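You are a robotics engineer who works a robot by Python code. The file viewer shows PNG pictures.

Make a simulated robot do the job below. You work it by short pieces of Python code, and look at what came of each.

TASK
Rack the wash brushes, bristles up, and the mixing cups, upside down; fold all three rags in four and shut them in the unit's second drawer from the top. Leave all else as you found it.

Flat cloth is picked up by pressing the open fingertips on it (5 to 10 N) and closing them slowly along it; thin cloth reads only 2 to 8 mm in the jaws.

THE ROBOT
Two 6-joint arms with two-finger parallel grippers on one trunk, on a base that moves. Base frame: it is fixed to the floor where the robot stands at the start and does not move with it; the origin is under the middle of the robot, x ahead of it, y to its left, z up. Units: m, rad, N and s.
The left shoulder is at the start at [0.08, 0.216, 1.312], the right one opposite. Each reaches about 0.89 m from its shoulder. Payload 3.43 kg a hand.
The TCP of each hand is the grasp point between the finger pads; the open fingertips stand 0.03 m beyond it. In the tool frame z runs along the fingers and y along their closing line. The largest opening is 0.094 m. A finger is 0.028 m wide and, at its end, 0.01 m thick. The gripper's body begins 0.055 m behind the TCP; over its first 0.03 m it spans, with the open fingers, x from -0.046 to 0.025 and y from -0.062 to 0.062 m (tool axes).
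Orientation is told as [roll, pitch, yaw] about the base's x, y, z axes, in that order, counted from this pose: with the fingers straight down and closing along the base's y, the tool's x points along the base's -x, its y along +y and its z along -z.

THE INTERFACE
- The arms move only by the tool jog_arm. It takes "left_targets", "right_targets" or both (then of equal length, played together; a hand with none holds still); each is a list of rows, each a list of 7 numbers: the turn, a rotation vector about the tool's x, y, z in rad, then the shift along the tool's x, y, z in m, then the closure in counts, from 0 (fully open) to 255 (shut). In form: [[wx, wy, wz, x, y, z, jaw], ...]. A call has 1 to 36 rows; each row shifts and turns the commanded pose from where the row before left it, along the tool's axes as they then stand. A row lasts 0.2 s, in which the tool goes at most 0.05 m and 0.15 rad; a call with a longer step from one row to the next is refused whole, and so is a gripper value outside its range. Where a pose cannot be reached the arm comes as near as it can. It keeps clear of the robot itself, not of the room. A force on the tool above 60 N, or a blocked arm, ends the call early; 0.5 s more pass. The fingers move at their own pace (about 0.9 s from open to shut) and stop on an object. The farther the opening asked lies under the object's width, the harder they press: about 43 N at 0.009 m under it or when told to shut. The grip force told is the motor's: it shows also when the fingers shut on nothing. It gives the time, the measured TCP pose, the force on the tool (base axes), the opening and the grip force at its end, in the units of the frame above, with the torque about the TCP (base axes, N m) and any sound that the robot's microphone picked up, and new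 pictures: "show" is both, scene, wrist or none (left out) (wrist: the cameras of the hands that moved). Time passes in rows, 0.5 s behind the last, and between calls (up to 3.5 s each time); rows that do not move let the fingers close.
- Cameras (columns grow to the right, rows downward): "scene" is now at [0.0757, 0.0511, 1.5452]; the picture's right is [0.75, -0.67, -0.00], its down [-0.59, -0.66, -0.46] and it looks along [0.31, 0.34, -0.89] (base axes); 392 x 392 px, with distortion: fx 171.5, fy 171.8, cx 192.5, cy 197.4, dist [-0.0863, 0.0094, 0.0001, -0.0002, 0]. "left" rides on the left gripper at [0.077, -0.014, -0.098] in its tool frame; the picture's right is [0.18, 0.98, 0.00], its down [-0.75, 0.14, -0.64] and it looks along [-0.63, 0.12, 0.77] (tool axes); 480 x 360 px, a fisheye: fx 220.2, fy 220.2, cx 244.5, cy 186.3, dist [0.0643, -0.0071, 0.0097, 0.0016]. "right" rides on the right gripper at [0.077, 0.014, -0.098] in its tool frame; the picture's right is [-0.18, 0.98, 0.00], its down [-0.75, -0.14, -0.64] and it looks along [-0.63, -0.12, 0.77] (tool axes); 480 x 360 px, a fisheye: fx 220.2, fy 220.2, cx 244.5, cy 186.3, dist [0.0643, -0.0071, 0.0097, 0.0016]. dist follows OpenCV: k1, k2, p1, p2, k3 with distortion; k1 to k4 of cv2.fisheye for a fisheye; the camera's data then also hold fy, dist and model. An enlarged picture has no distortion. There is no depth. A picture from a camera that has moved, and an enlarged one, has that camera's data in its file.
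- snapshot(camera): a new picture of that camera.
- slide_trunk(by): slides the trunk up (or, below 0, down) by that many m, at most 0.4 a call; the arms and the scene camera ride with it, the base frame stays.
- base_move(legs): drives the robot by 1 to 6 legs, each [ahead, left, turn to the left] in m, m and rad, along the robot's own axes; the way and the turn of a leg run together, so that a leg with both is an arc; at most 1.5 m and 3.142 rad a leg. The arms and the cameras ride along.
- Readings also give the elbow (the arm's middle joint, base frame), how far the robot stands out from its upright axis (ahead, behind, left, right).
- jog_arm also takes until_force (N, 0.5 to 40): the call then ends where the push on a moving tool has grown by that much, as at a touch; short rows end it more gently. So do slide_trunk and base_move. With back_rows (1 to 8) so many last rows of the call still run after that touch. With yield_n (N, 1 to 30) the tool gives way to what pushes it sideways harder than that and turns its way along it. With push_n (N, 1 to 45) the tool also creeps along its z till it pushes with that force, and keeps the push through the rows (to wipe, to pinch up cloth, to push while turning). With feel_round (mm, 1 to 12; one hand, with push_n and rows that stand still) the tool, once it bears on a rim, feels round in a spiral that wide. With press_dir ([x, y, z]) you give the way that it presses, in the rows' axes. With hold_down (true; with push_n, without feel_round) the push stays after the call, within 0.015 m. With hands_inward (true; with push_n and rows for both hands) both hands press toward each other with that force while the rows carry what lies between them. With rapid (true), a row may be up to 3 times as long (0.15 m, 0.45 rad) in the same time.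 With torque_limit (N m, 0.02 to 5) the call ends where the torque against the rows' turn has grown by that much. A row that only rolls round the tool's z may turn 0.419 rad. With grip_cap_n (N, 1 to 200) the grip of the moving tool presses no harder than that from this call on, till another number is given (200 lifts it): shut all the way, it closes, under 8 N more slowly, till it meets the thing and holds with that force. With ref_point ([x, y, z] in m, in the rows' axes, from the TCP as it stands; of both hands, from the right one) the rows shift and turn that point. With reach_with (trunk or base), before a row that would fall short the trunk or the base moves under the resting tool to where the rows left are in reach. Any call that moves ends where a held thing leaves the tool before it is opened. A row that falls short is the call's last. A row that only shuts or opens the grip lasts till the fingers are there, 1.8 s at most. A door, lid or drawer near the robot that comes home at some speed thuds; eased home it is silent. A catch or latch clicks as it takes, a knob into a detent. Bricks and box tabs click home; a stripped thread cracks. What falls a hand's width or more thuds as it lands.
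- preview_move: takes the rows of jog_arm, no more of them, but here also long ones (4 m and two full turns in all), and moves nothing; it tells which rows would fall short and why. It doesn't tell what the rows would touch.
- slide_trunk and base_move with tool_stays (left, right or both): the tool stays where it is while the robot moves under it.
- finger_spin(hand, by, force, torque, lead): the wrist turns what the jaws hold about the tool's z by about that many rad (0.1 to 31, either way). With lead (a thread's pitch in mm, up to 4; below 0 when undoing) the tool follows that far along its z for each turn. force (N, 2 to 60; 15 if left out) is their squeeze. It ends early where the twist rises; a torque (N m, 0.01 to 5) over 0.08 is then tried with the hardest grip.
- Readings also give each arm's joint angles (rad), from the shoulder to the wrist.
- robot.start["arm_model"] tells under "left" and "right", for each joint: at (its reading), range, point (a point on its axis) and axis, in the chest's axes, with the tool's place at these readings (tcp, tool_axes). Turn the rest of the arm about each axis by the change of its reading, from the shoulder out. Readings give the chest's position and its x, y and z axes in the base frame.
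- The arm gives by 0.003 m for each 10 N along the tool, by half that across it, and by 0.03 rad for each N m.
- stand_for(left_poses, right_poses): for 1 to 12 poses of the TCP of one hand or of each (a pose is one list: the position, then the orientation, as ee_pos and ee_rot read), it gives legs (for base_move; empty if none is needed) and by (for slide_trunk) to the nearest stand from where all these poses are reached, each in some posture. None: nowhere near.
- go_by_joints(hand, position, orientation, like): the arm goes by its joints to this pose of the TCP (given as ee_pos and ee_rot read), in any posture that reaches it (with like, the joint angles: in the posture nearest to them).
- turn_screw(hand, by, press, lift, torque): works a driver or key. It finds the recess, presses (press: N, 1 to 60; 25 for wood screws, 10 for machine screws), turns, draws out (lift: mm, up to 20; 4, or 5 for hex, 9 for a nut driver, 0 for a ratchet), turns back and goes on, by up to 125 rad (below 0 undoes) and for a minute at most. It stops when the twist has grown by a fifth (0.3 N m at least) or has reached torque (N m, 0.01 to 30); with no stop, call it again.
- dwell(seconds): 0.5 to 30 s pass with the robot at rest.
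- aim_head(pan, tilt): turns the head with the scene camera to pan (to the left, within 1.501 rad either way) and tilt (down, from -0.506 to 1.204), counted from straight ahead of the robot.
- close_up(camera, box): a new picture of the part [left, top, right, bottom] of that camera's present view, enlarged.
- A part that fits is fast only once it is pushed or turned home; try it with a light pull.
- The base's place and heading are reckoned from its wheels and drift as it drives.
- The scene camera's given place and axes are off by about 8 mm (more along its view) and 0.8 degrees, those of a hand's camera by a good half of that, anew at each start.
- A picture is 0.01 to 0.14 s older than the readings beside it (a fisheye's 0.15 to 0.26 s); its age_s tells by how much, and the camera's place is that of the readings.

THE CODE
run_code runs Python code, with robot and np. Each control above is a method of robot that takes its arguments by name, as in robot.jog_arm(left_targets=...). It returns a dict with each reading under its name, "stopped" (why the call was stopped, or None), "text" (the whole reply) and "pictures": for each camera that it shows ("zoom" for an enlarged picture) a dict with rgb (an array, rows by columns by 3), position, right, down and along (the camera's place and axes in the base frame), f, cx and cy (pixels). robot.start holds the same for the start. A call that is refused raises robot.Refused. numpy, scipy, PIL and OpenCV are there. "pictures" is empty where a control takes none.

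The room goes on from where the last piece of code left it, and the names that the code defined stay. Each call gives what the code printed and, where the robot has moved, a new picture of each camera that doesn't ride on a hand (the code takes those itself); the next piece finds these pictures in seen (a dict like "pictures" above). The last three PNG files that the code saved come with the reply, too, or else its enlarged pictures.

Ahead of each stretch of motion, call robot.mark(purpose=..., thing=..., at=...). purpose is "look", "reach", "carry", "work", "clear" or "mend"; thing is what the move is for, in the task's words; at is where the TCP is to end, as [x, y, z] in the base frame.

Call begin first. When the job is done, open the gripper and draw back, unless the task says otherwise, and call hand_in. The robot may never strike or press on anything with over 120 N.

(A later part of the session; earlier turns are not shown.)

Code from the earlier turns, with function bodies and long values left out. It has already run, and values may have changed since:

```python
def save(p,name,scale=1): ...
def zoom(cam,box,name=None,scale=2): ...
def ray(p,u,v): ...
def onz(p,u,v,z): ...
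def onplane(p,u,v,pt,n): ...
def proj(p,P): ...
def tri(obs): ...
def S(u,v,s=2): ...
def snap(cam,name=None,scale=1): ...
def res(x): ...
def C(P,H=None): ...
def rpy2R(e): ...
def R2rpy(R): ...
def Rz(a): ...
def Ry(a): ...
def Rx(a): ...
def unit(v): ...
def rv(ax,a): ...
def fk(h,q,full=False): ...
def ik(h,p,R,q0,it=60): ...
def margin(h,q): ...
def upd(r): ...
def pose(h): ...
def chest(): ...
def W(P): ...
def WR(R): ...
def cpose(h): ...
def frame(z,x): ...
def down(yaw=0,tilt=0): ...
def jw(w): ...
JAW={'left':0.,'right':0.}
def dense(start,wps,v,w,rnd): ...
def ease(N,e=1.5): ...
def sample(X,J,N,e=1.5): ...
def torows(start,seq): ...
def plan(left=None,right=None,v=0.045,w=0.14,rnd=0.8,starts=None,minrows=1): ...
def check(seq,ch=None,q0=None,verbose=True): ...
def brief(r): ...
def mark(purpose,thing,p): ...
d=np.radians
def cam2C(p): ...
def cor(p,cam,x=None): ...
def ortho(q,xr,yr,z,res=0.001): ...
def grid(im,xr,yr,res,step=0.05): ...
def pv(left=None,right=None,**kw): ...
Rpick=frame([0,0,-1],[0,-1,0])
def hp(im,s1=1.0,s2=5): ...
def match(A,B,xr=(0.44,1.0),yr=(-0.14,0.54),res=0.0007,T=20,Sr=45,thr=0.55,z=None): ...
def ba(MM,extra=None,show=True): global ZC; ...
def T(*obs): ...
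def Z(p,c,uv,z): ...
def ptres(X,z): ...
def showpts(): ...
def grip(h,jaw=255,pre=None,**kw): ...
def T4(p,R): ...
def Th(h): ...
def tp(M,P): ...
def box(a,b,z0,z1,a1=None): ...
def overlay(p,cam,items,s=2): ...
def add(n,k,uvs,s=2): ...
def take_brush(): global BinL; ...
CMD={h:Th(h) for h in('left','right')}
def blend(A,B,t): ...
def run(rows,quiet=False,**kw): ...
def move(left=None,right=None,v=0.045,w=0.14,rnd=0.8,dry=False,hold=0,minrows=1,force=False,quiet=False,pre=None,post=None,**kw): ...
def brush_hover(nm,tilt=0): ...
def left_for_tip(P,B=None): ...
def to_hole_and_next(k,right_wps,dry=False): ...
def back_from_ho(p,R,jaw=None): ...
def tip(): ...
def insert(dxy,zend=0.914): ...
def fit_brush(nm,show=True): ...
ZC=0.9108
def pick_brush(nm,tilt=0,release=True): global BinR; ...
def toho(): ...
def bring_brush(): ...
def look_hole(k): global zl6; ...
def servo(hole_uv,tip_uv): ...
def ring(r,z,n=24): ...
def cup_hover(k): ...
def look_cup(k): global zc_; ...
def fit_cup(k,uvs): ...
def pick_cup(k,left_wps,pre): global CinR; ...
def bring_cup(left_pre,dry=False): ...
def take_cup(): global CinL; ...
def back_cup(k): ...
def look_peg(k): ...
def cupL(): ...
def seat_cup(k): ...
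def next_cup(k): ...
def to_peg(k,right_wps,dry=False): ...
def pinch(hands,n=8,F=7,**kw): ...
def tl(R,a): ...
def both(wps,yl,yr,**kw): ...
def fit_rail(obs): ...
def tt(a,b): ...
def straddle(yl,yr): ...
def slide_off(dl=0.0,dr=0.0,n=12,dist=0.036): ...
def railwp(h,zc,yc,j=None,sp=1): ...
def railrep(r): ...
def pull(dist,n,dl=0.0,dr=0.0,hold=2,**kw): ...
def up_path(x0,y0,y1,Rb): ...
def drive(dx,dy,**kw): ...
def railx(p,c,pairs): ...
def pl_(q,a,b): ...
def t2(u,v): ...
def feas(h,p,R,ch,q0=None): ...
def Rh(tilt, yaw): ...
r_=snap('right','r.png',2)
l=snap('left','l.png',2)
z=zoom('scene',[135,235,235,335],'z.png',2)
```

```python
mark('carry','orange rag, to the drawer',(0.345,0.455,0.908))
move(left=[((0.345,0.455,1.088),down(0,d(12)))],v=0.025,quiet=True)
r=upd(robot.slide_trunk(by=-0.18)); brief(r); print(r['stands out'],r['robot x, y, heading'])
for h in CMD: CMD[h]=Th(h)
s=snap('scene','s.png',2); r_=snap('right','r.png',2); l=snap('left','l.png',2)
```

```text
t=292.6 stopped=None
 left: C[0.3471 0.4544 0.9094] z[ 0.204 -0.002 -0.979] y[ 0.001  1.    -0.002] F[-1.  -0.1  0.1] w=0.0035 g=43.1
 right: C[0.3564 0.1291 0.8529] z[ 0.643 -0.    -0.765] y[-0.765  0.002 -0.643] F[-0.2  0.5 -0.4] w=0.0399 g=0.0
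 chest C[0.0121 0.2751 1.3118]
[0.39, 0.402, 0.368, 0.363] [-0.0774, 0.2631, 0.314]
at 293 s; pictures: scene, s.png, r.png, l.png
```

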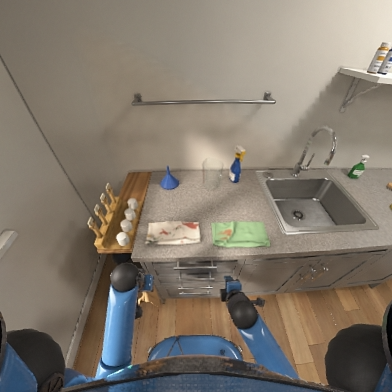

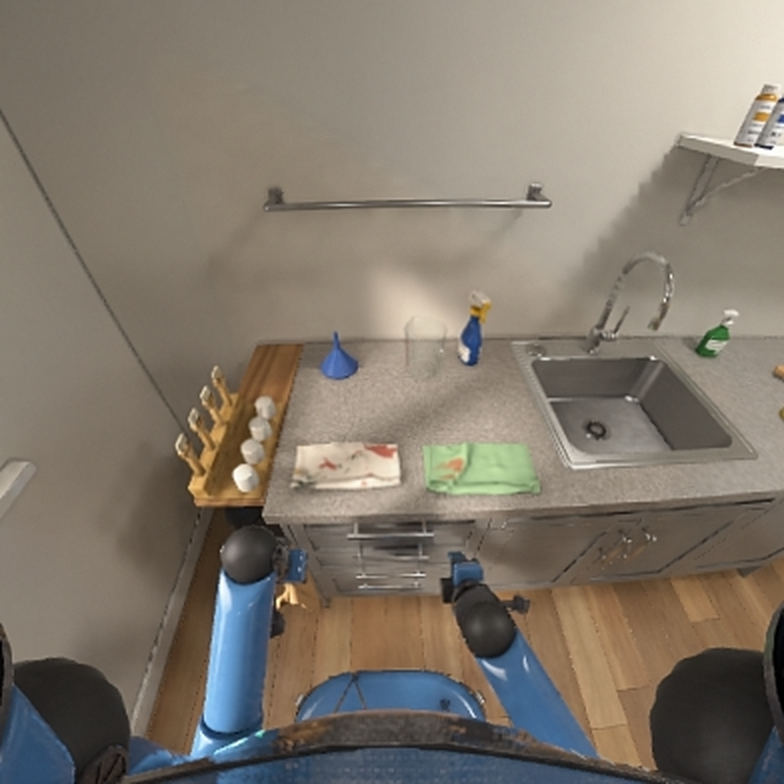

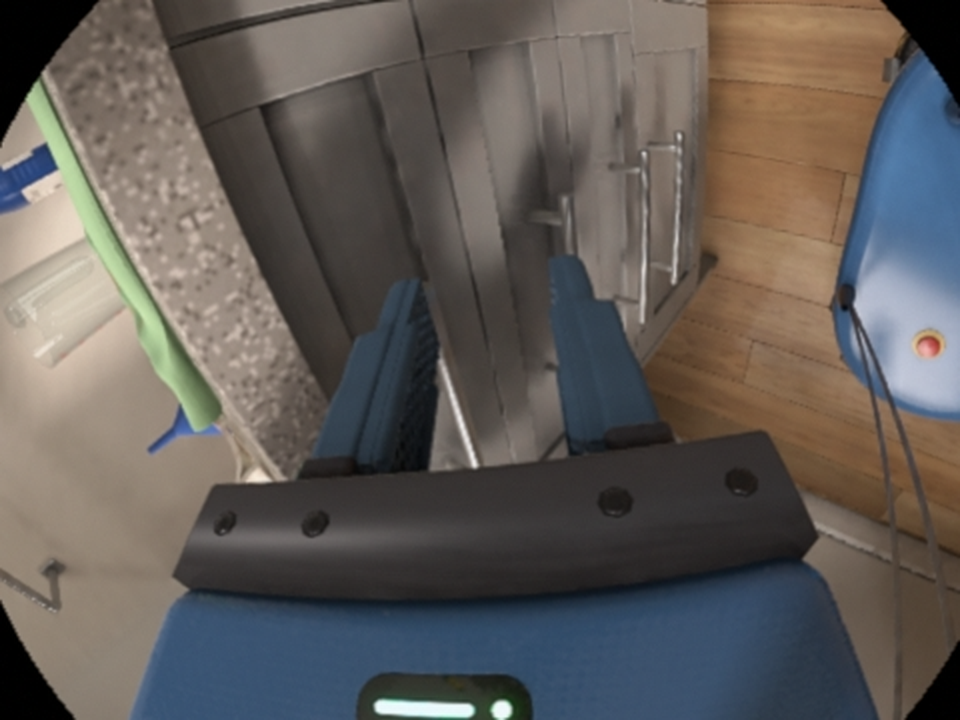

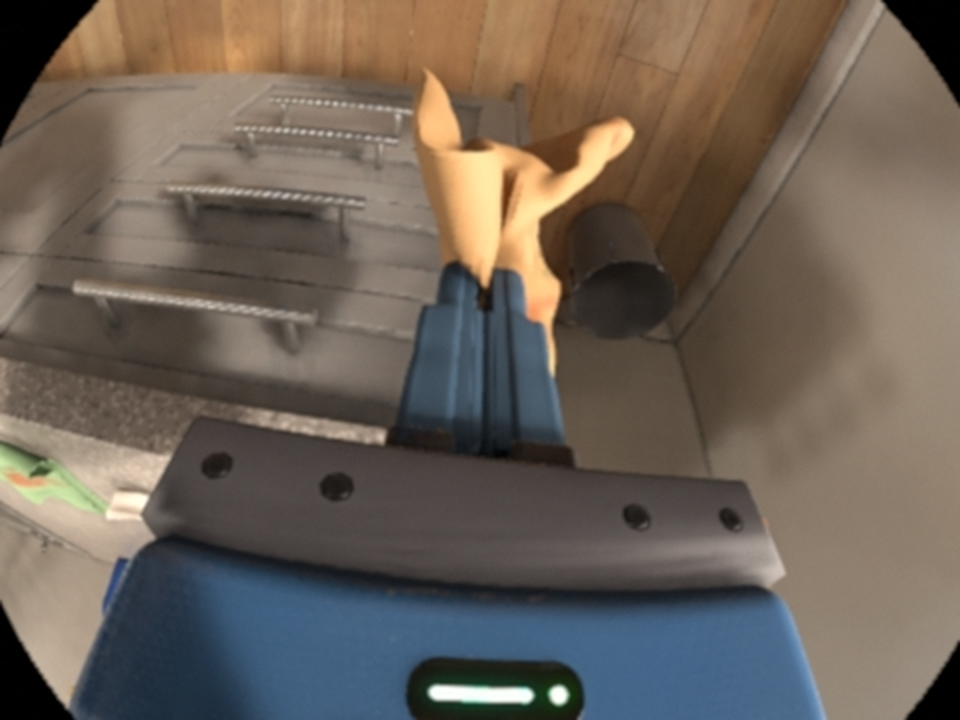

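```python
r2=r_; l2=l
z2=zoom('scene',[140,240,250,350],'z.png',2)
print('h2 right end',T((r2,'right',(565,196)),(l2,'left',(166,190))))
print('h3 right end',T((r2,'right',(645,151)),(l2,'left',(235,129))))
print('h3 left end',T((r2,'right',(643,322)),(l2,'left',(398,141))))
print('post foot',T((r2,'right',(528,217)),(l2,'left',(194,218))))
for yaw in (0,-15,-25):
    print('yaw',yaw)
    _=move(right=[((0.39,0.225,0.735),Rh(48,yaw)),((0.45,0.245,0.664),Rh(48,yaw)),((0.21,0.245,0.664),Rh(40,yaw))],dry=True,rnd=0.0)
```

```text
h2 right end (array([0.4611, 0.1586, 0.6542]), array([1., 1.]))
h3 right end (array([0.4618, 0.1597, 0.5069]), array([0.6, 0.6]))
h3 left end (array([0.4618, 0.3604, 0.5073]), array([1., 1.]))
post foot (array([0.4964, 0.1799, 0.6523]), array([1.7, 1.7]))
yaw 0
right rows 13 err 0.0000 margin(j,row) (0.226, 1, 12) maxdq 0.20 elbow z 0.95 q [-1.64 -0.38  0.    1.61 -0.72 -1.35  0.26]
right hand would fall short: row 10, 11, 12, 13 (row 10: the arm would meet the robot's body; short by 0.021 m and 0.017 rad; no clear posture reaches the last pose from here; it does with the base 0.0 m ahead and 0.2 to the left; it does with the tool turned by [0.157, 0.436, 0.244] rad about the base axes; with reach_with the robot looks for a place from which the rows are in reach)
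yaw -15
right rows 13 err 0.0001 margin(j,row) (0.239, 1, 12) maxdq 0.27 elbow z 0.95 q [-1.63 -0.5   0.    1.66 -0.82 -1.03  0.34]
right hand would fall short: row 11, 12, 13 (row 11: the arm would meet the robot's body; short by 0.027 m and 0.017 rad; no clear posture reaches the last pose from here; it does with the base 0.0 m ahead and 0.1 to the left; it does with the tool turned by [-0.244, 0.454, 0.105] rad about the base axes; with reach_with the robot looks for a place from which the rows are in reach)
yaw -25
right rows 13 err 0.0001 margin(j,row) (0.288, 4, 0) maxdq 0.47 elbow z 0.95 q [-1.56 -0.57  0.    1.66 -0.95 -0.78  0.41]
right hand would fall short: row 12, 13 (row 12: the arm would meet the robot's body; short by 0.038 m and 0.017 rad; no clear posture reaches the last pose from here; it does with the base 0.0 m ahead and 0.1 to the left; it does with the tool turned by [0.035, 0.192, 0.175] rad about the base axes; with reach_with the robot looks for a place from which the rows are in reach)
at 293 s; pictures: scene, z.png
```

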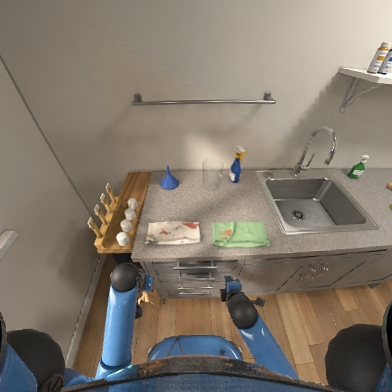

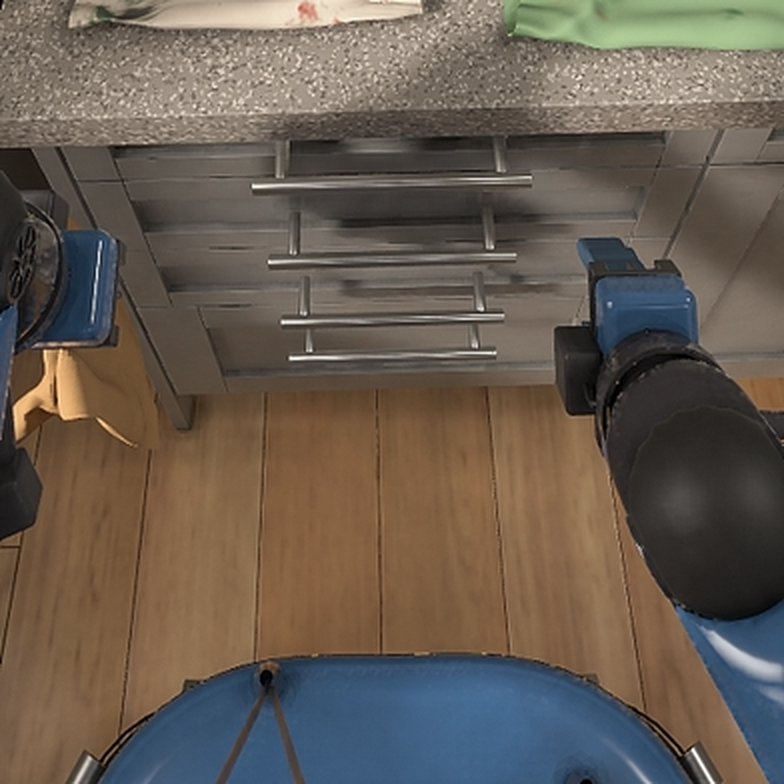

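```python
def pull_pv(sh,y,yaw,xe,te=38):
    sh=np.array([*sh,0])
    wps=[(np.array((0.39,y-0.02,0.735))-sh,Rh(48,yaw)),(np.array((0.45,y,0.664))-sh,Rh(48,yaw)),(np.array((xe,y,0.664))-sh,Rh(te,yaw))]
    seq,rows=plan(None,wps,0.03,0.14,0.0,starts={'right':(*cpose('right'),JAW['right'])})
    ck=check(seq,verbose=False)
    t=robot.preview_move(right_targets=rows['right'])['text']
    print(sh[:2],y,yaw,xe,te,len(rows['right']),np.round(ck['right'][0],2),ck['right'][2],t[:110])
for sh in ((-0.04,0),(-0.04,0.04),(0,0.06)):
    for yaw in (-15,-25):
        for xe in (0.20,0.18):
            pull_pv(sh,0.222,yaw,xe)
```

```text
[-0.04  0.  ] 0.222 -15 0.2 38 18 [-1.32 -0.55  0.    1.7  -0.76 -0.82  0.09] (0.278, 4, 0) right hand would fall short: row 17, 18 (row 17: the arm would meet the robot's body; short by 0.019 m and 0.0
[-0.04  0.  ] 0.222 -15 0.18 38 19 [-1.5  -0.56  0.    1.7  -0.79 -0.93  0.24] (0.277, 4, 0) right hand would fall short: row 17, 18, 19 (row 17: the arm would meet the robot's body; short by 0.013 m and
[-0.04  0.  ] 0.222 -25 0.2 38 18 [-1.14 -0.61  0.    1.69 -0.76 -0.48 -0.03] (0.276, 4, 0) right hand would fall short: row 18 (row 18: the arm would meet the robot's body; short by 0.004 m and 0.0 rad
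[-0.04  0.  ] 0.222 -25 0.18 38 19 [-1.36 -0.62  0.    1.69 -0.89 -0.62  0.25] (0.275, 4, 0) right hand would fall short: row 18, 19 (row 18: the arm would meet the robot's body; short by 0.014 m and 0.0
[-0.04  0.04] 0.222 -15 0.2 38 18 [-1.19 -0.64  0.    1.73 -0.77 -0.69  0.02] (0.278, 4, 0) every row is in reach
[-0.04  0.04] 0.222 -15 0.18 38 19 [-1.45 -0.65  0.    1.74 -0.82 -0.85  0.26] (0.277, 4, 0) right hand would fall short: row 18, 19 (row 18: the arm would meet the robot's body; short by 0.014 m and 0.0
[-0.04  0.04] 0.222 -25 0.2 38 18 [-0.8  -0.68  0.    1.7  -0.35 -0.27 -0.64] (0.276, 4, 0) every row is in reach
[-0.04  0.04] 0.222 -25 0.18 38 19 [-1.15 -0.71  0.    1.71 -0.87 -0.43  0.11] (0.276, 4, 0) every row is in reach
[0.   0.06] 0.222 -15 0.2 38 17 [-1.78 -0.7   0.    1.75 -0.82 -1.04  0.53] (0.089, 1, 16) every row is in reach
[0.   0.06] 0.222 -15 0.18 38 18 [-1.87 -0.68  0.    1.74 -0.67 -1.38  0.89] (0.0, 1, 16) right hand would fall short: row 17, 18 (row 17: the arm would meet the robot's body; short by 0.007 m and 0.0
[0.   0.06] 0.222 -25 0.2 38 17 [-1.72 -0.76  0.    1.72 -1.   -0.8   0.65] (0.152, 1, 16) right hand would fall short: row 16 (row 16: the arm can't take that pose from this posture; short by 0.017 m 
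[0.   0.06] 0.222 -25 0.18 38 18 [-1.87 -0.6   0.    1.68 -0.39 -1.76  1.56] (0.0, 1, 16) right hand would fall short: row 16, 17 (row 16: the arm can't take that pose from this posture; short by 0.00
at 293 s; pictures: scene
```

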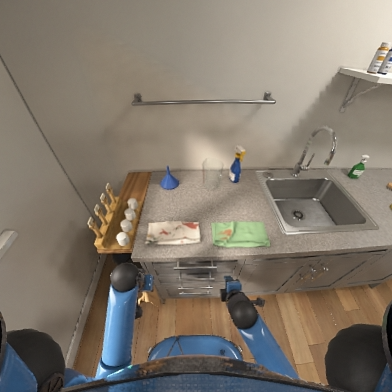

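```python
mark('reach','second drawer handle',(0.45,0.222,0.664))
r=drive(-0.04,0.045)
s=snap('scene','s.png',2); r3=snap('right','r.png',2); l3=snap('left','l.png',2)
print(cor(r3,'right')['position'],cor(l3,'left')['position'])
```

```text
t=294.6 stopped=None
 left: C[0.3067 0.4992 0.9094] z[ 0.209 -0.    -0.978] y[0.002 1.    0.   ] F[ 0.4 -0.  -0.4] w=0.0035 g=42.5
 right: C[0.3174 0.1735 0.8513] z[ 0.643 -0.    -0.765] y[-0.765  0.002 -0.643] F[-0.7  0.9 -0.4] w=0.0399 g=0.1
 chest C[-0.0269  0.3211  1.311 ]
[-0.1314, 0.2945, 0.311] [0.39, 0.411, 0.362, 0.364]
[0.2437 0.1002 0.9154] [0.2131 0.4861 0.9888]
at 295 s; pictures: scene, s.png, r.png, l.png
```

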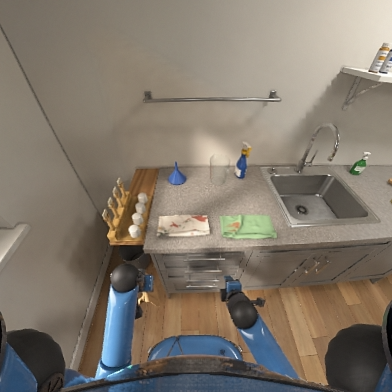

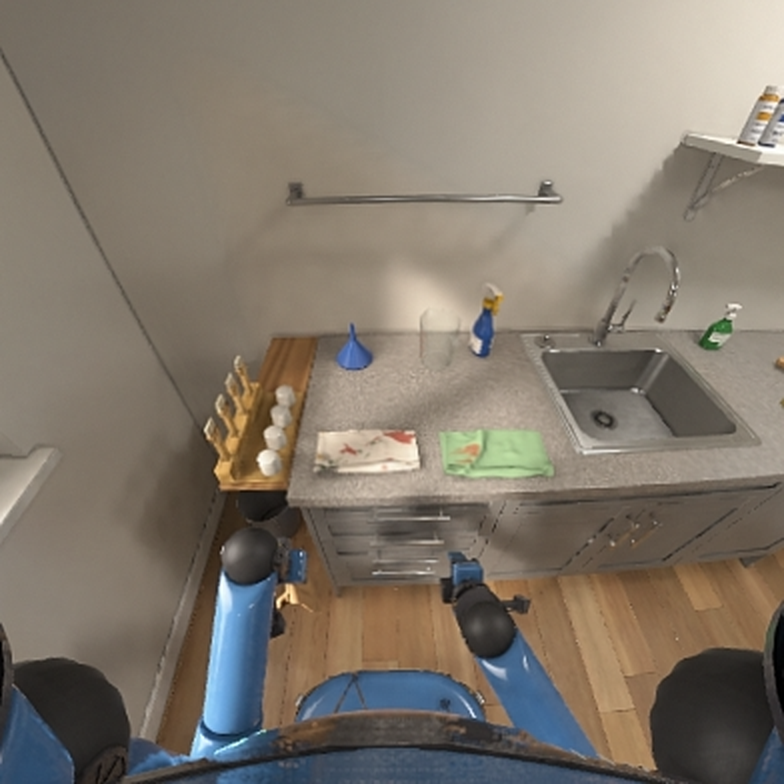

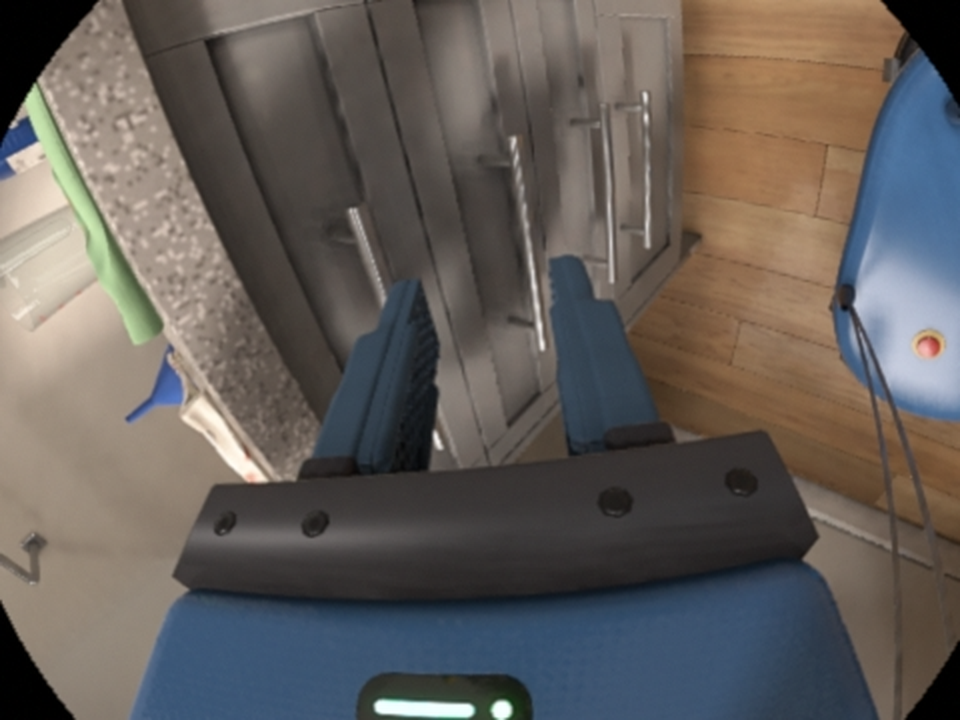

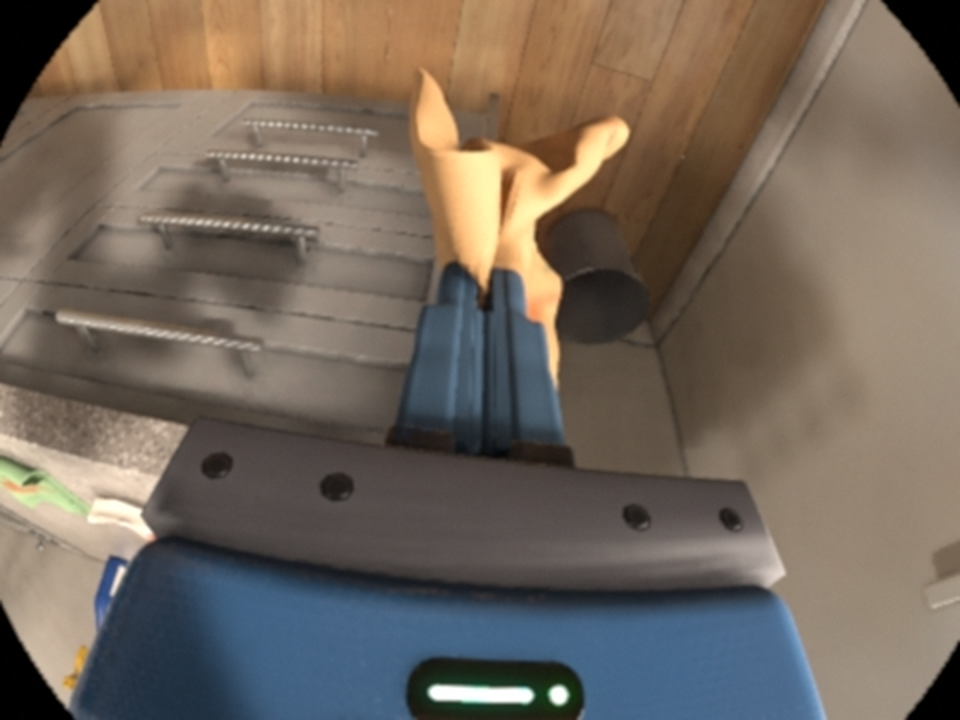

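```python
CMD['left']=Th('left'); CMD['right']=Th('right')
print(T((r3,'right',(514,137)),(l3,'left',(139,220))),T((r3,'right',(543,350)),(l3,'left',(319,233))))
print('cam check',cpose('right')[0]+cpose('right')[1]@np.array([0.077,0.014,-0.098]), cam2C(r3)['position'])
def hp(bar,t,yaw,dep=0.014):
    R=Rh(t,yaw); return (np.array(bar)-dep*R[:,2],R)
for t0,te,yaw in ((52,52,-22),(52,45,-22),(52,38,-22),(52,38,-18)):
    bar=np.array([0.461,0.228,0.654])
    wps=[hp(bar,t0,yaw,0.075),hp(bar,t0,yaw),hp(bar+[-0.265,0,0],te,yaw)]
    seq,rows=plan(None,wps,0.025,0.14,0.0,starts={'right':(*cpose('right'),JAW['right'])})
    ck=check(seq,verbose=True)
    print(t0,te,yaw,robot.preview_move(right_targets=rows['right'])['text'][:120])
```

```text
(array([0.4576, 0.1605, 0.6593]), array([1.6, 1.6])) (array([0.4596, 0.3603, 0.6564]), array([0.7, 0.7]))
cam check [0.2435 0.0966 0.9172] [0.2429 0.0975 0.917 ]
right rows 22 err 0.0070 margin(j,row) (0.0, 1, 21) maxdq 1.83 elbow z 0.95 q [-1.87 -0.64  0.    1.57 -1.14 -1.1   0.77]
52 52 -22 right hand would fall short: row 18, 19, 20, 21, 22 (row 18: the arm can't take that pose from this posture; short by 0.
right rows 22 err 0.0001 margin(j,row) (0.273, 4, 0) maxdq 0.80 elbow z 0.95 q [-1.5  -0.68  0.    1.66 -1.12 -0.76  0.53]
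52 45 -22 every row is in reach
right rows 22 err 0.0001 margin(j,row) (0.273, 4, 0) maxdq 0.57 elbow z 0.95 q [-1.1  -0.7   0.    1.73 -0.81 -0.47  0.01]
52 38 -22 every row is in reach
right rows 22 err 0.0001 margin(j,row) (0.273, 4, 0) maxdq 0.33 elbow z 0.95 q [-1.26 -0.68  0.    1.74 -0.83 -0.67  0.13]
52 38 -18 every row is in reach
at 297 s; pictures: scene
```

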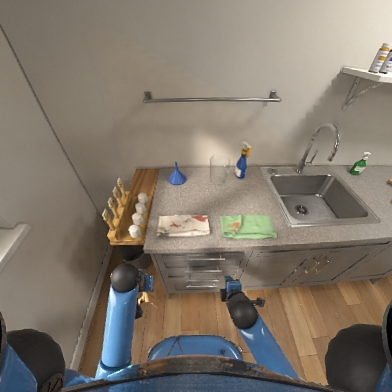

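```python
ok=None
for t0,te,yaw in ((50,36,-14),(50,38,-15),(50,36,-16)):
    bar=np.array([0.46,0.225,0.655])
    wps=[hp(bar,t0,yaw,0.075),hp(bar,t0,yaw),hp(bar+[-0.265,0,0],te,yaw)]
    seq,rows=plan(None,wps,0.025,0.14,0.0,starts={'right':(*cpose('right'),JAW['right'])})
    ck=check(seq,verbose=True)
    t=robot.preview_move(right_targets=rows['right'])['text']; print(t0,te,yaw,t[:120])
    if ok is None and 'short' not in t: ok=(t0,te,yaw)
print(ok)
t0,te,yaw=ok
mark('reach','second drawer handle',hp(bar,t0,yaw)[0])
move(right=[(*hp(bar,t0,yaw,0.065),jw(0.027))],v=0.04)
r4=snap('right','r.png',2); l4=snap('left','l.png',2); z4=zoom('scene',[150,230,260,340],'z.png',2)
```

```text
right rows 22 err 0.0001 margin(j,row) (0.273, 4, 0) maxdq 0.24 elbow z 0.95 q [-1.29 -0.67  0.    1.77 -0.74 -0.78  0.07]
50 36 -14 right hand would fall short: row 22 (row 22: the arm would meet the robot's body; short by 0.008 m and 0.0 rad; no clear
right rows 22 err 0.0001 margin(j,row) (0.273, 4, 0) maxdq 0.26 elbow z 0.95 q [-1.35 -0.67  0.    1.75 -0.82 -0.79  0.18]
50 38 -15 right hand would fall short: row 22 (row 22: the arm would meet the robot's body; short by 0.006 m and 0.0 rad; no clear
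right rows 22 err 0.0001 margin(j,row) (0.273, 4, 0) maxdq 0.29 elbow z 0.95 q [-1.23 -0.68  0.    1.77 -0.74 -0.7   0.04]
50 36 -16 every row is in reach
(50, 36, -16)
right rows 6 err 0.0001 margin(j,row) (0.294, 4, 0) maxdq 0.21 elbow z 0.95 q [-0.23 -0.31  0.    1.56  0.31 -0.38 -1.72]
t=298.9 stopped=None
 left: C[0.307  0.4991 0.9093] z[ 0.209 -0.    -0.978] y[0.002 1.    0.   ] F[ 0.1 -0.4 -0.5] w=0.0035 g=42.2
 right: C[0.4122 0.2055 0.6965] z[ 0.738  0.276 -0.616] y[-0.64  -0.001 -0.768] F[-0.2  0.2 -0.7] w=0.0269 g=0.1
 chest C[-0.0264  0.321   1.311 ]
 right joints allow a turn about the tool's z of: [4.712, -1.222]
at 299 s; pictures: scene, r.png, l.png, z.png
```

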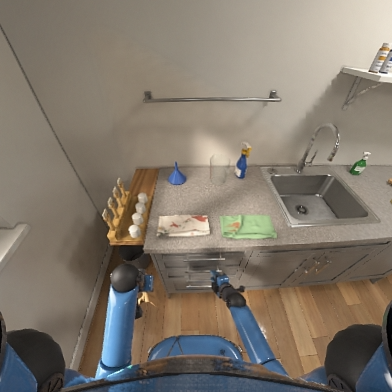

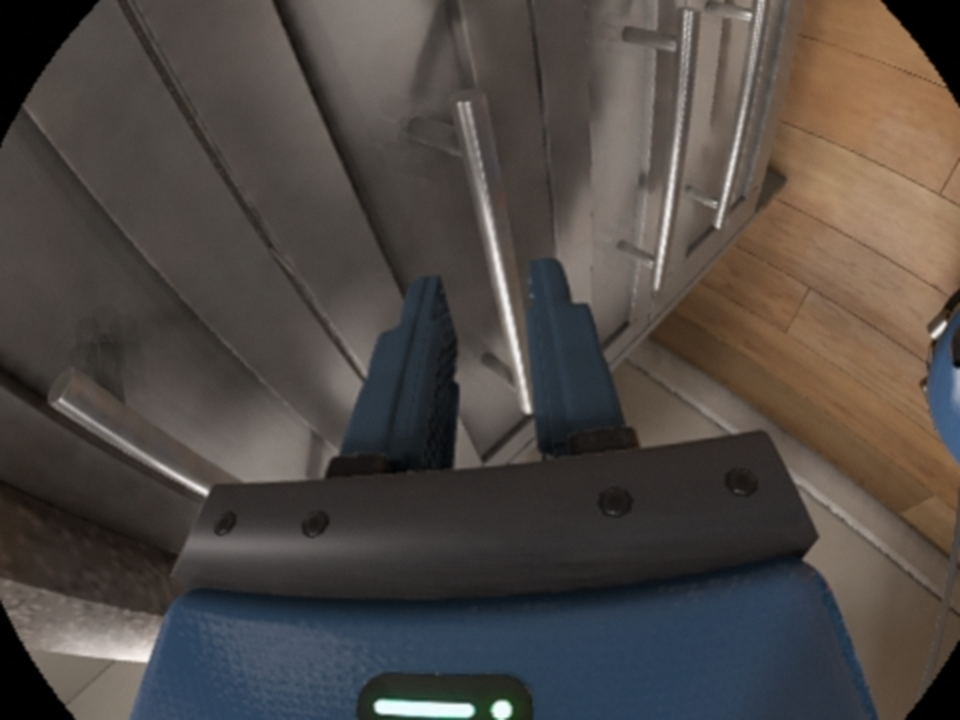

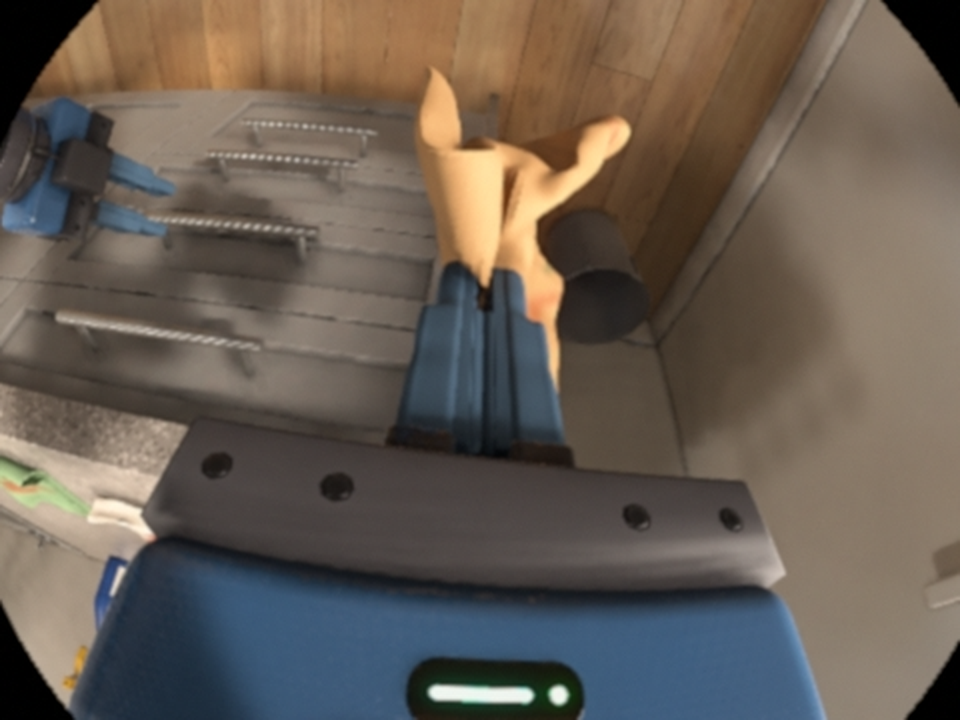

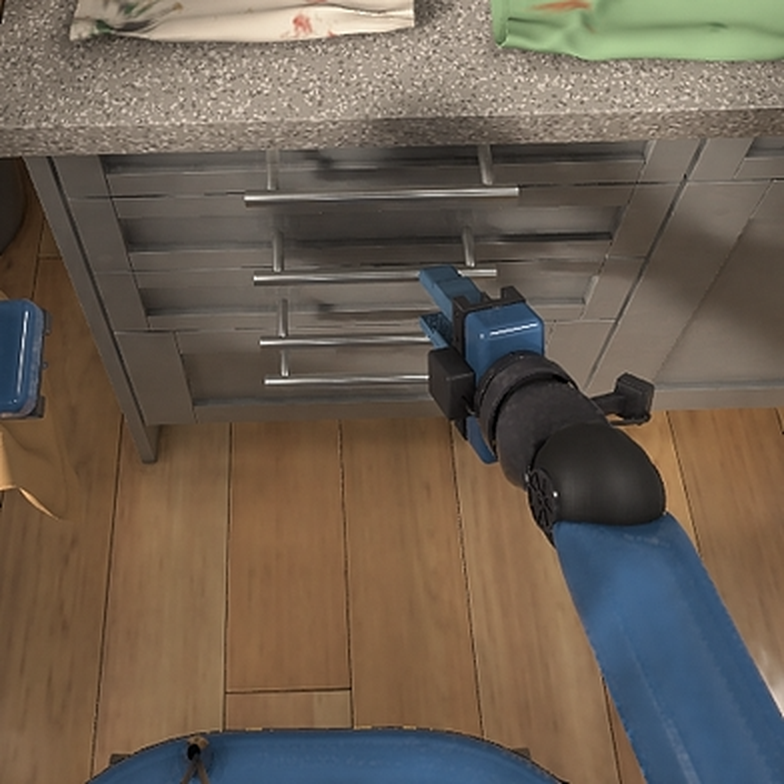

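```python
print(T((r4,'right',(470,96)),(l4,'left',(139,220)),(z4,'scene',(496,273))))
print(T((r4,'right',(531,413)),(l4,'left',(319,233)),(z4,'scene',(254,280))))
print('post foot',T((r4,'right',(408,129)),(z4,'scene',(467,229))))
q=cor(r4,'right')
for P in [(0.46,0.16,0.655),(0.46,0.225,0.655),(0.46,0.36,0.655)]:
    print(P,np.round(proj(q,np.array([P]))*2+0.5))
```

```text
(array([0.4597, 0.1586, 0.6549]), array([2.8, 3.1, 0.9]))
(array([0.4606, 0.359 , 0.6535]), array([0.4, 0.5, 0.7]))
post foot (array([0.4972, 0.1778, 0.6556]), array([0.8, 0.8]))
(0.46, 0.16, 0.655) [[461. 101.]]
(0.46, 0.225, 0.655) [[496. 256.]]
(0.46, 0.36, 0.655) [[530. 415.]]
at 299 s; pictures: none, as the robot has not moved
```

```python
bar=np.array([0.4603,0.225,0.6538])
r=move(right=[(*hp(bar,50,-16),)],v=0.025,post={'right':255})
if 0.007<r['right_width']<0.016 and np.linalg.norm(r['right_contact_force'])<20:
    mark('work','second drawer, pull open',hp(bar+[-0.262,0,0],36,-16)[0])
    r=move(right=[(*hp(bar+[-0.02,0,0],49,-16),None,0.008),(*hp(bar+[-0.262,0,0],36,-16),None,0.02)],v=0.02,rnd=0.0)
    print(r['text'][-600:])
s=snap('scene','s.png',2); z5=zoom('scene',[130,240,270,380],'z.png',2); l5=snap('left','l.png',2)
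```

```text
right rows 4 err 0.0000 margin(j,row) (0.867, 2, 0) maxdq 0.09 elbow z 0.95 q [-0.26 -0.16  0.    1.33  0.34 -0.28 -1.75]
t=301.3 stopped=None
 left: C[0.3066 0.4997 0.9093] z[ 0.209 -0.    -0.978] y[0. 1. 0.] F[ 0.2 -0.9 -1.4] w=0.0035 g=43.3
 right: C[0.4508 0.2216 0.6625] z[ 0.738  0.277 -0.615] y[-0.641  0.004 -0.767] F[-0.6  2.4 -0.1] w=0.0117 g=43.7
 chest C[-0.027   0.3216  1.311 ]
 right joints allow a turn about the tool's z of: [4.712, -1.222]
right rows 727 err 0.0001 margin(j,row) (0.476, 2, 725) maxdq 0.02 elbow z 0.95 q [-1.19 -0.68  0.    1.76 -0.72 -0.67 -0.01]
t=451.9 stopped=None
 left: C[0.3068 0.4975 0.9088] z[ 0.209  0.002 -0.978] y[0.002 1.    0.002] F[-0.5 -0.2 -0.4] w=0.0035 g=43.3
 right: C[0.1968 0.2237 0.6656] z[ 0.577  0.263 -0.774] y[-0.803  0.01  -0.595] F[  3.7 -16.    4.5] w=0.0116 g=43.1
 chest C[-0.0263  0.319   1.3115]
 right joints allow a turn about the tool's z of: [1.222, 0.0]
0.219, 2.054]
right_contact_force: [8.7, -13.9, 4.5]
right_torque: [-0.55, -0.38, 0.17]
right_width: 0.0116
right_gripper_force: 43.1
right_joint angles: [-1.18, -0.658, 0.0, 1.756, -0.728, -0.691, -0.01]
right_elbow: [-0.0009, -0.0772, 1.0053]
right joints allow a turn about the tool's z of: [1.222, 0.0]
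trunk travel left (down, up): [-0.644, 0.196]
robot x, y, heading: [-0.1311, 0.2943, 0.311]
stands out: [0.364, 0.411, 0.362, 0.474]
chest position: [-0.1283, 0.2933, 1.3115]
chest axes: [[0.9519, 0.3064, -0.0003], [-0.3064, 0.9519, 0.0014], [0.0007, -0.0012, 1.0]]
head pan, tilt: [0.0, 0.75]
at 452 s; pictures: scene, s.png, z.png, l.png
```

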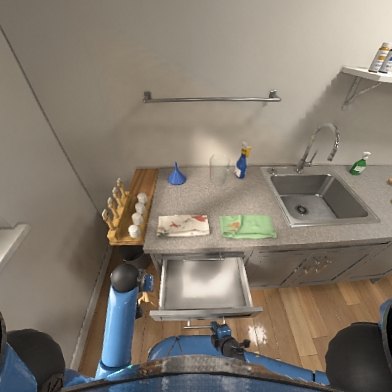

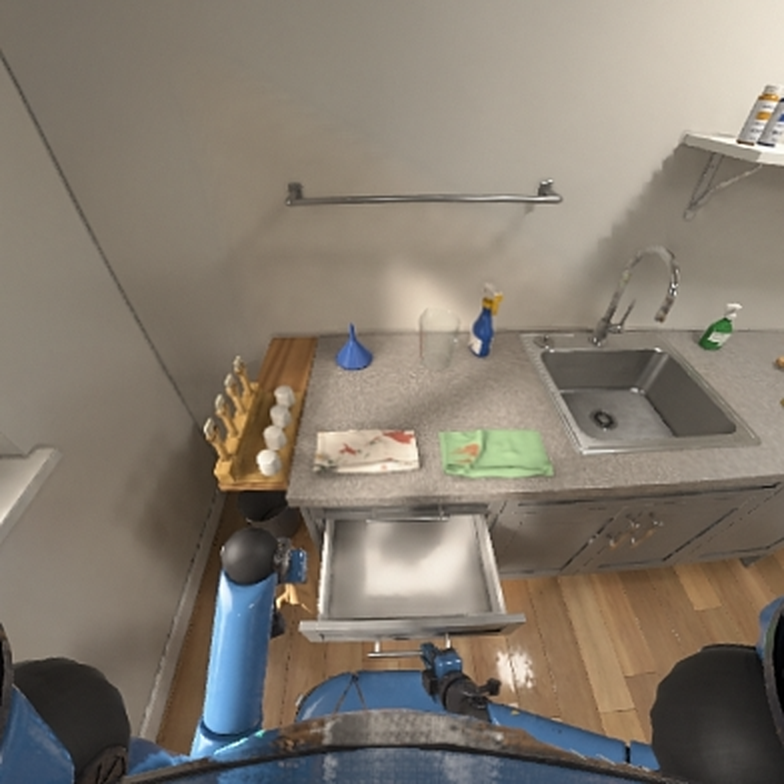

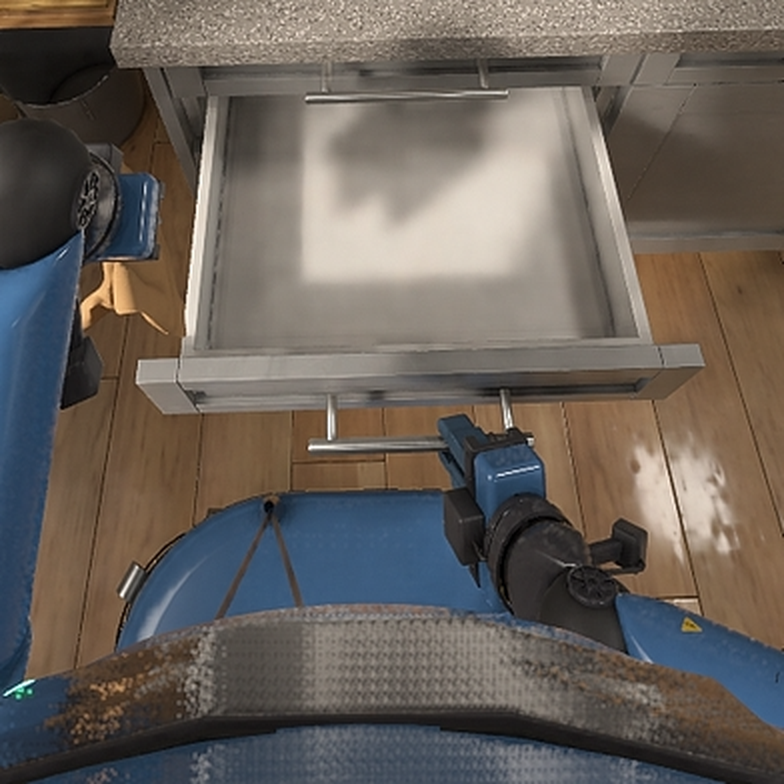

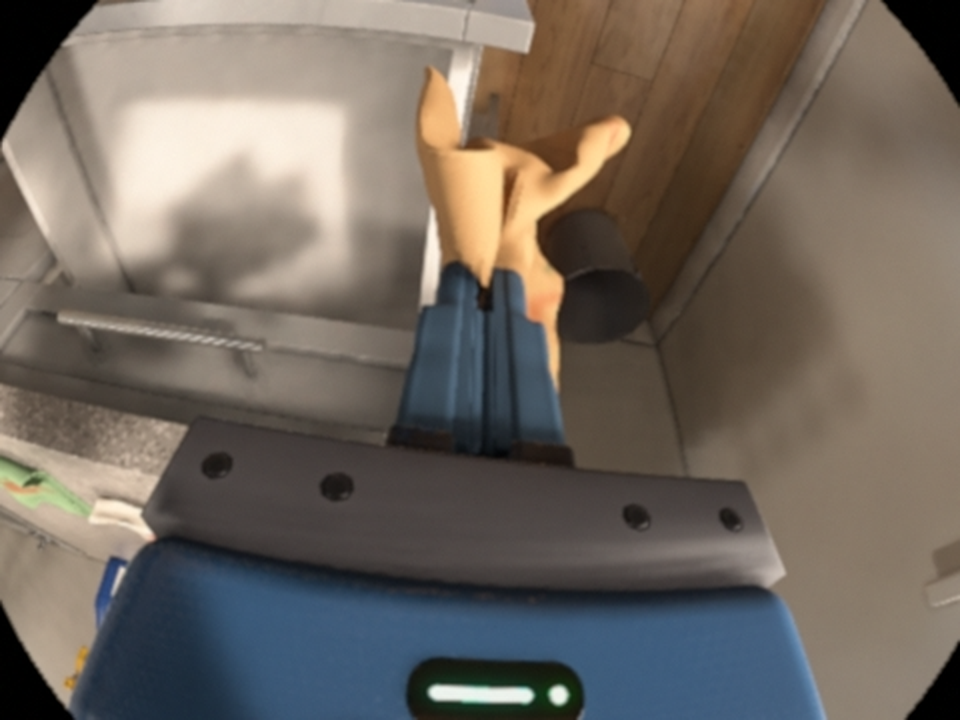

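```python
zl5=zoom('left',[0,0,200,200],'zl.png',2)
z6=zoom('scene',[150,245,260,330],'z.png',2)
```

```text
at 452 s; pictures: zl.png, z.png
```

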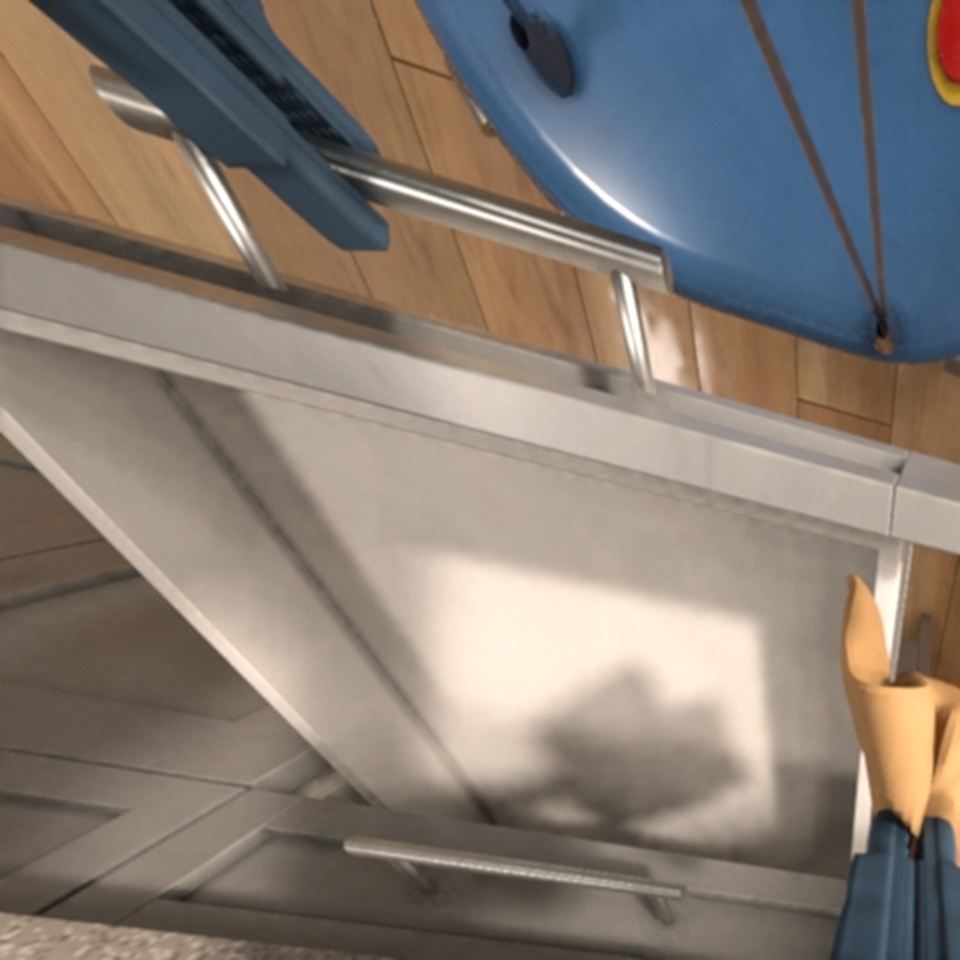

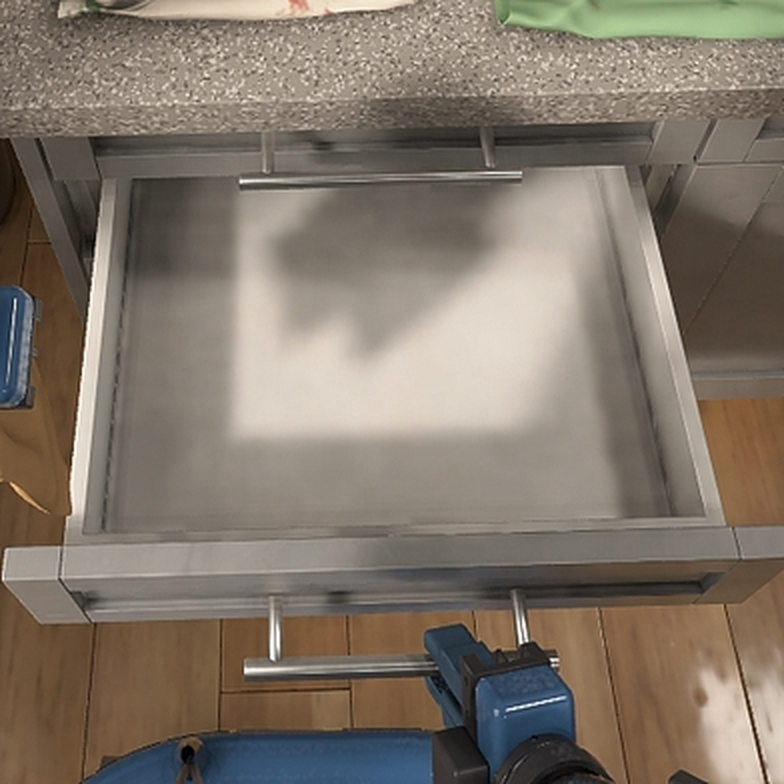

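```python
def rayd(p,c,uv):
    q=cor(p,c); X=onz(q,*S(*uv),0.0); v=X-q['position']; return q['position'],v/np.linalg.norm(v)
def lineX(*obs):
    # each obs: (p,cam,uv) a point on a line that runs along X'; solve its (Y',z)
    A=[];b=[]
    for o in obs:
        o0,v=rayd(*o); n=np.array([-v[2],v[1]]); n/=np.linalg.norm(n); A.append(n); b.append(n@o0[1:])
    x,res,_,_=np.linalg.lstsq(np.array(A),np.array(b),rcond=None); return np.round(x,4),np.round(np.array(A)@x-np.array(b),4)
print('floor/right wall',lineX((zl5,'left',(165,377)),(zl5,'left',(495,822)),(z6,'scene',(673,512)),(z6,'scene',(598,170))))
print('right wall top inner',lineX((zl5,'left',(6,408)),(zl5,'left',(385,805)),(z6,'scene',(706,514)),(z6,'scene',(626,168))))
print('left wall top inner',lineX((zl5,'left',(878,548)),(zl5,'left',(855,850)),(z6,'scene',(83,522)),(z6,'scene',(117,180))))
print('front top corners',T((zl5,'left',(895,474)),(z6,'scene',(62,578))),T((zl5,'left',(891,535)),(z6,'scene',(64,546))))
print('inner front-left corner',T((zl5,'left',(878,548)),(z6,'scene',(83,534))))
print('bar left end',T((zl5,'left',(668,270)),(z6,'scene',(244,669))))
for zf in (0.59,0.60,0.61): print(zf,Z(z6,'scene',(103,525),zf),Z(z6,'scene',(133,182),zf),Z(z6,'scene',(673,512),zf))
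```

```text
floor/right wall (array([0.0542, 0.6127]), array([-0.0002,  0.0002, -0.0006,  0.0006]))
right wall top inner (array([0.053 , 0.6883]), array([-0.0003,  0.0003, -0.0013,  0.0013]))
left wall top inner (array([0.4653, 0.687 ]), array([ 0.0014, -0.0014, -0.0012,  0.0013]))
front top corners (array([0.2449, 0.4705, 0.7266]), array([2.2, 2.2])) (array([0.2643, 0.4718, 0.7202]), array([0.5, 0.5]))
inner front-left corner (array([0.2754, 0.4645, 0.6951]), array([0.5, 0.5]))
bar left end (array([0.2082, 0.361 , 0.6541]), array([0.3, 0.3]))
0.59 [0.3027 0.4673 0.59  ] [0.5632 0.4649 0.59  ] [0.2979 0.0485 0.59  ]
0.6 [0.3006 0.4659 0.6   ] [0.5584 0.4635 0.6   ] [0.2959 0.0513 0.6   ]
0.61 [0.2985 0.4644 0.61  ] [0.5537 0.462  0.61  ] [0.2938 0.054  0.61  ]
at 452 s; pictures: none, as the robot has not moved
```

```python
ZD=0.612
def tipw(P,roll,tilt=2,jaw=None,sp=None):
    R=Rx(d(roll))@down(0,d(tilt)); w=(np.array(P,float)-0.03*R[:,2],R,jaw)
    return w if sp is None else w+(sp,)
CMD['left']=Th('left'); CMD['right']=Th('right')
pr,Rr=cpose('right')
Lw=[tipw((0.37,0.54,0.765),2,4),tipw((0.388,0.465,0.728),15,3),tipw((0.39,0.39,0.678),26),tipw((0.39,0.338,0.635),30)]
_=move(left=Lw,v=0.022,dry=True)
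Rw=[(pr-0.028*Rr[:,2]+[0,-0.008,0],Rr),((0.20,0.12,0.79),tl(Rz(d(35))@Rpick,22)),((0.36,0.0,0.86),down(0,d(8)),jw(0.058))]
_=move(right=Rw,v=0.04,dry=True,pre={'right':jw(0.027)})
print(np.round(Rz(d(90))@Rpick,2),np.round(Rz(d(-90))@Rpick,2))
```

```text
left rows 20 err 0.0000 margin(j,row) (0.038, 6, 0) maxdq 0.16 elbow z 0.95 q [-0.75  0.38  0.    0.82 -0.39 -1.55  0.84]
every row is in reach
right rows 23 err 0.0001 margin(j,row) (0.081, 6, 22) maxdq 0.51 elbow z 0.95 q [ 0.33 -0.1   0.    2.15  0.05 -1.93 -0.33]
every row is in reach
[[ 1. -0.  0.]
 [-0. -1.  0.]
 [ 0.  0. -1.]] [[-1. -0.  0.]
 [-0.  1.  0.]
 [ 0.  0. -1.]]
at 452 s; pictures: scene
```

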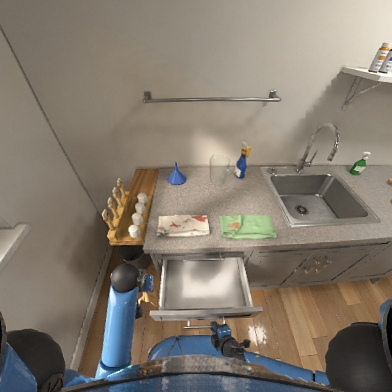

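```python
Rw=[(pr-0.03*Rr[:,2]+[0,-0.004,0],Rr,None,0.45),((0.20,0.12,0.79),tl(Rz(d(-35))@Rpick,24)),((0.36,0.0,0.86),down(0,d(8)),jw(0.058))]
seq=move(right=Rw,v=0.045,dry=True,pre={'right':jw(0.028)})
for p,R,j in seq['right'][:6]:
    print(np.round(Rr.T@(p-pr),4))
assert len(seq['right'])<30
```

```text
right rows 16 err 0.0001 margin(j,row) (0.081, 6, 15) maxdq 0.23 elbow z 0.95 q [ 0.33 -0.1   0.    2.15  0.05 -1.93 -0.33]
every row is in reach
[ 0.0013 -0.0004 -0.008 ]
[ 0.0058 -0.0034 -0.0262]
[ 0.0144 -0.012  -0.0435]
[ 0.0262 -0.025  -0.0601]
[ 0.0387 -0.0389 -0.0765]
[ 0.0514 -0.053  -0.0928]
at 452 s; pictures: scene
```

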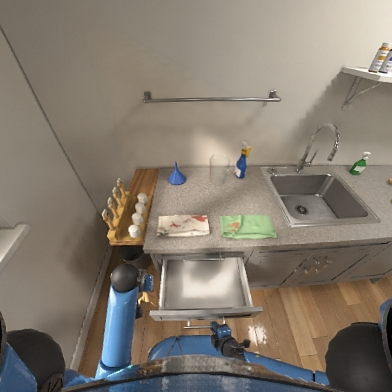

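```python
mark('clear','second drawer handle',(0.36,0.0,0.86))
r=move(right=Rw,v=0.045,pre={'right':jw(0.028)})
r6=snap('right','r.png',2); z7=zoom('scene',[130,240,270,380],'z.png',2); zr6=zoom('right',[240,0,480,300],'zr.png',2)
```

```text
right rows 16 err 0.0001 margin(j,row) (0.081, 6, 15) maxdq 0.23 elbow z 0.95 q [ 0.33 -0.1   0.    2.15  0.05 -1.93 -0.33]
t=457.8 stopped=None
 left: C[0.3076 0.499  0.9094] z[ 0.209 -0.    -0.978] y[0.002 1.    0.   ] F[-0.1 -0.6 -0.9] w=0.0035 g=43.4
 right: C[0.3595 0.0002 0.8526] z[ 0.132  0.027 -0.991] y[0.007 1.    0.028] F[-0.6  0.4  0.3] w=0.0606 g=0.0
 chest C[-0.0264  0.3204  1.3119]
 right joints allow a turn about the tool's z of: [3.316, -2.618]
at 458 s; pictures: scene, r.png, z.png, zr.png
```

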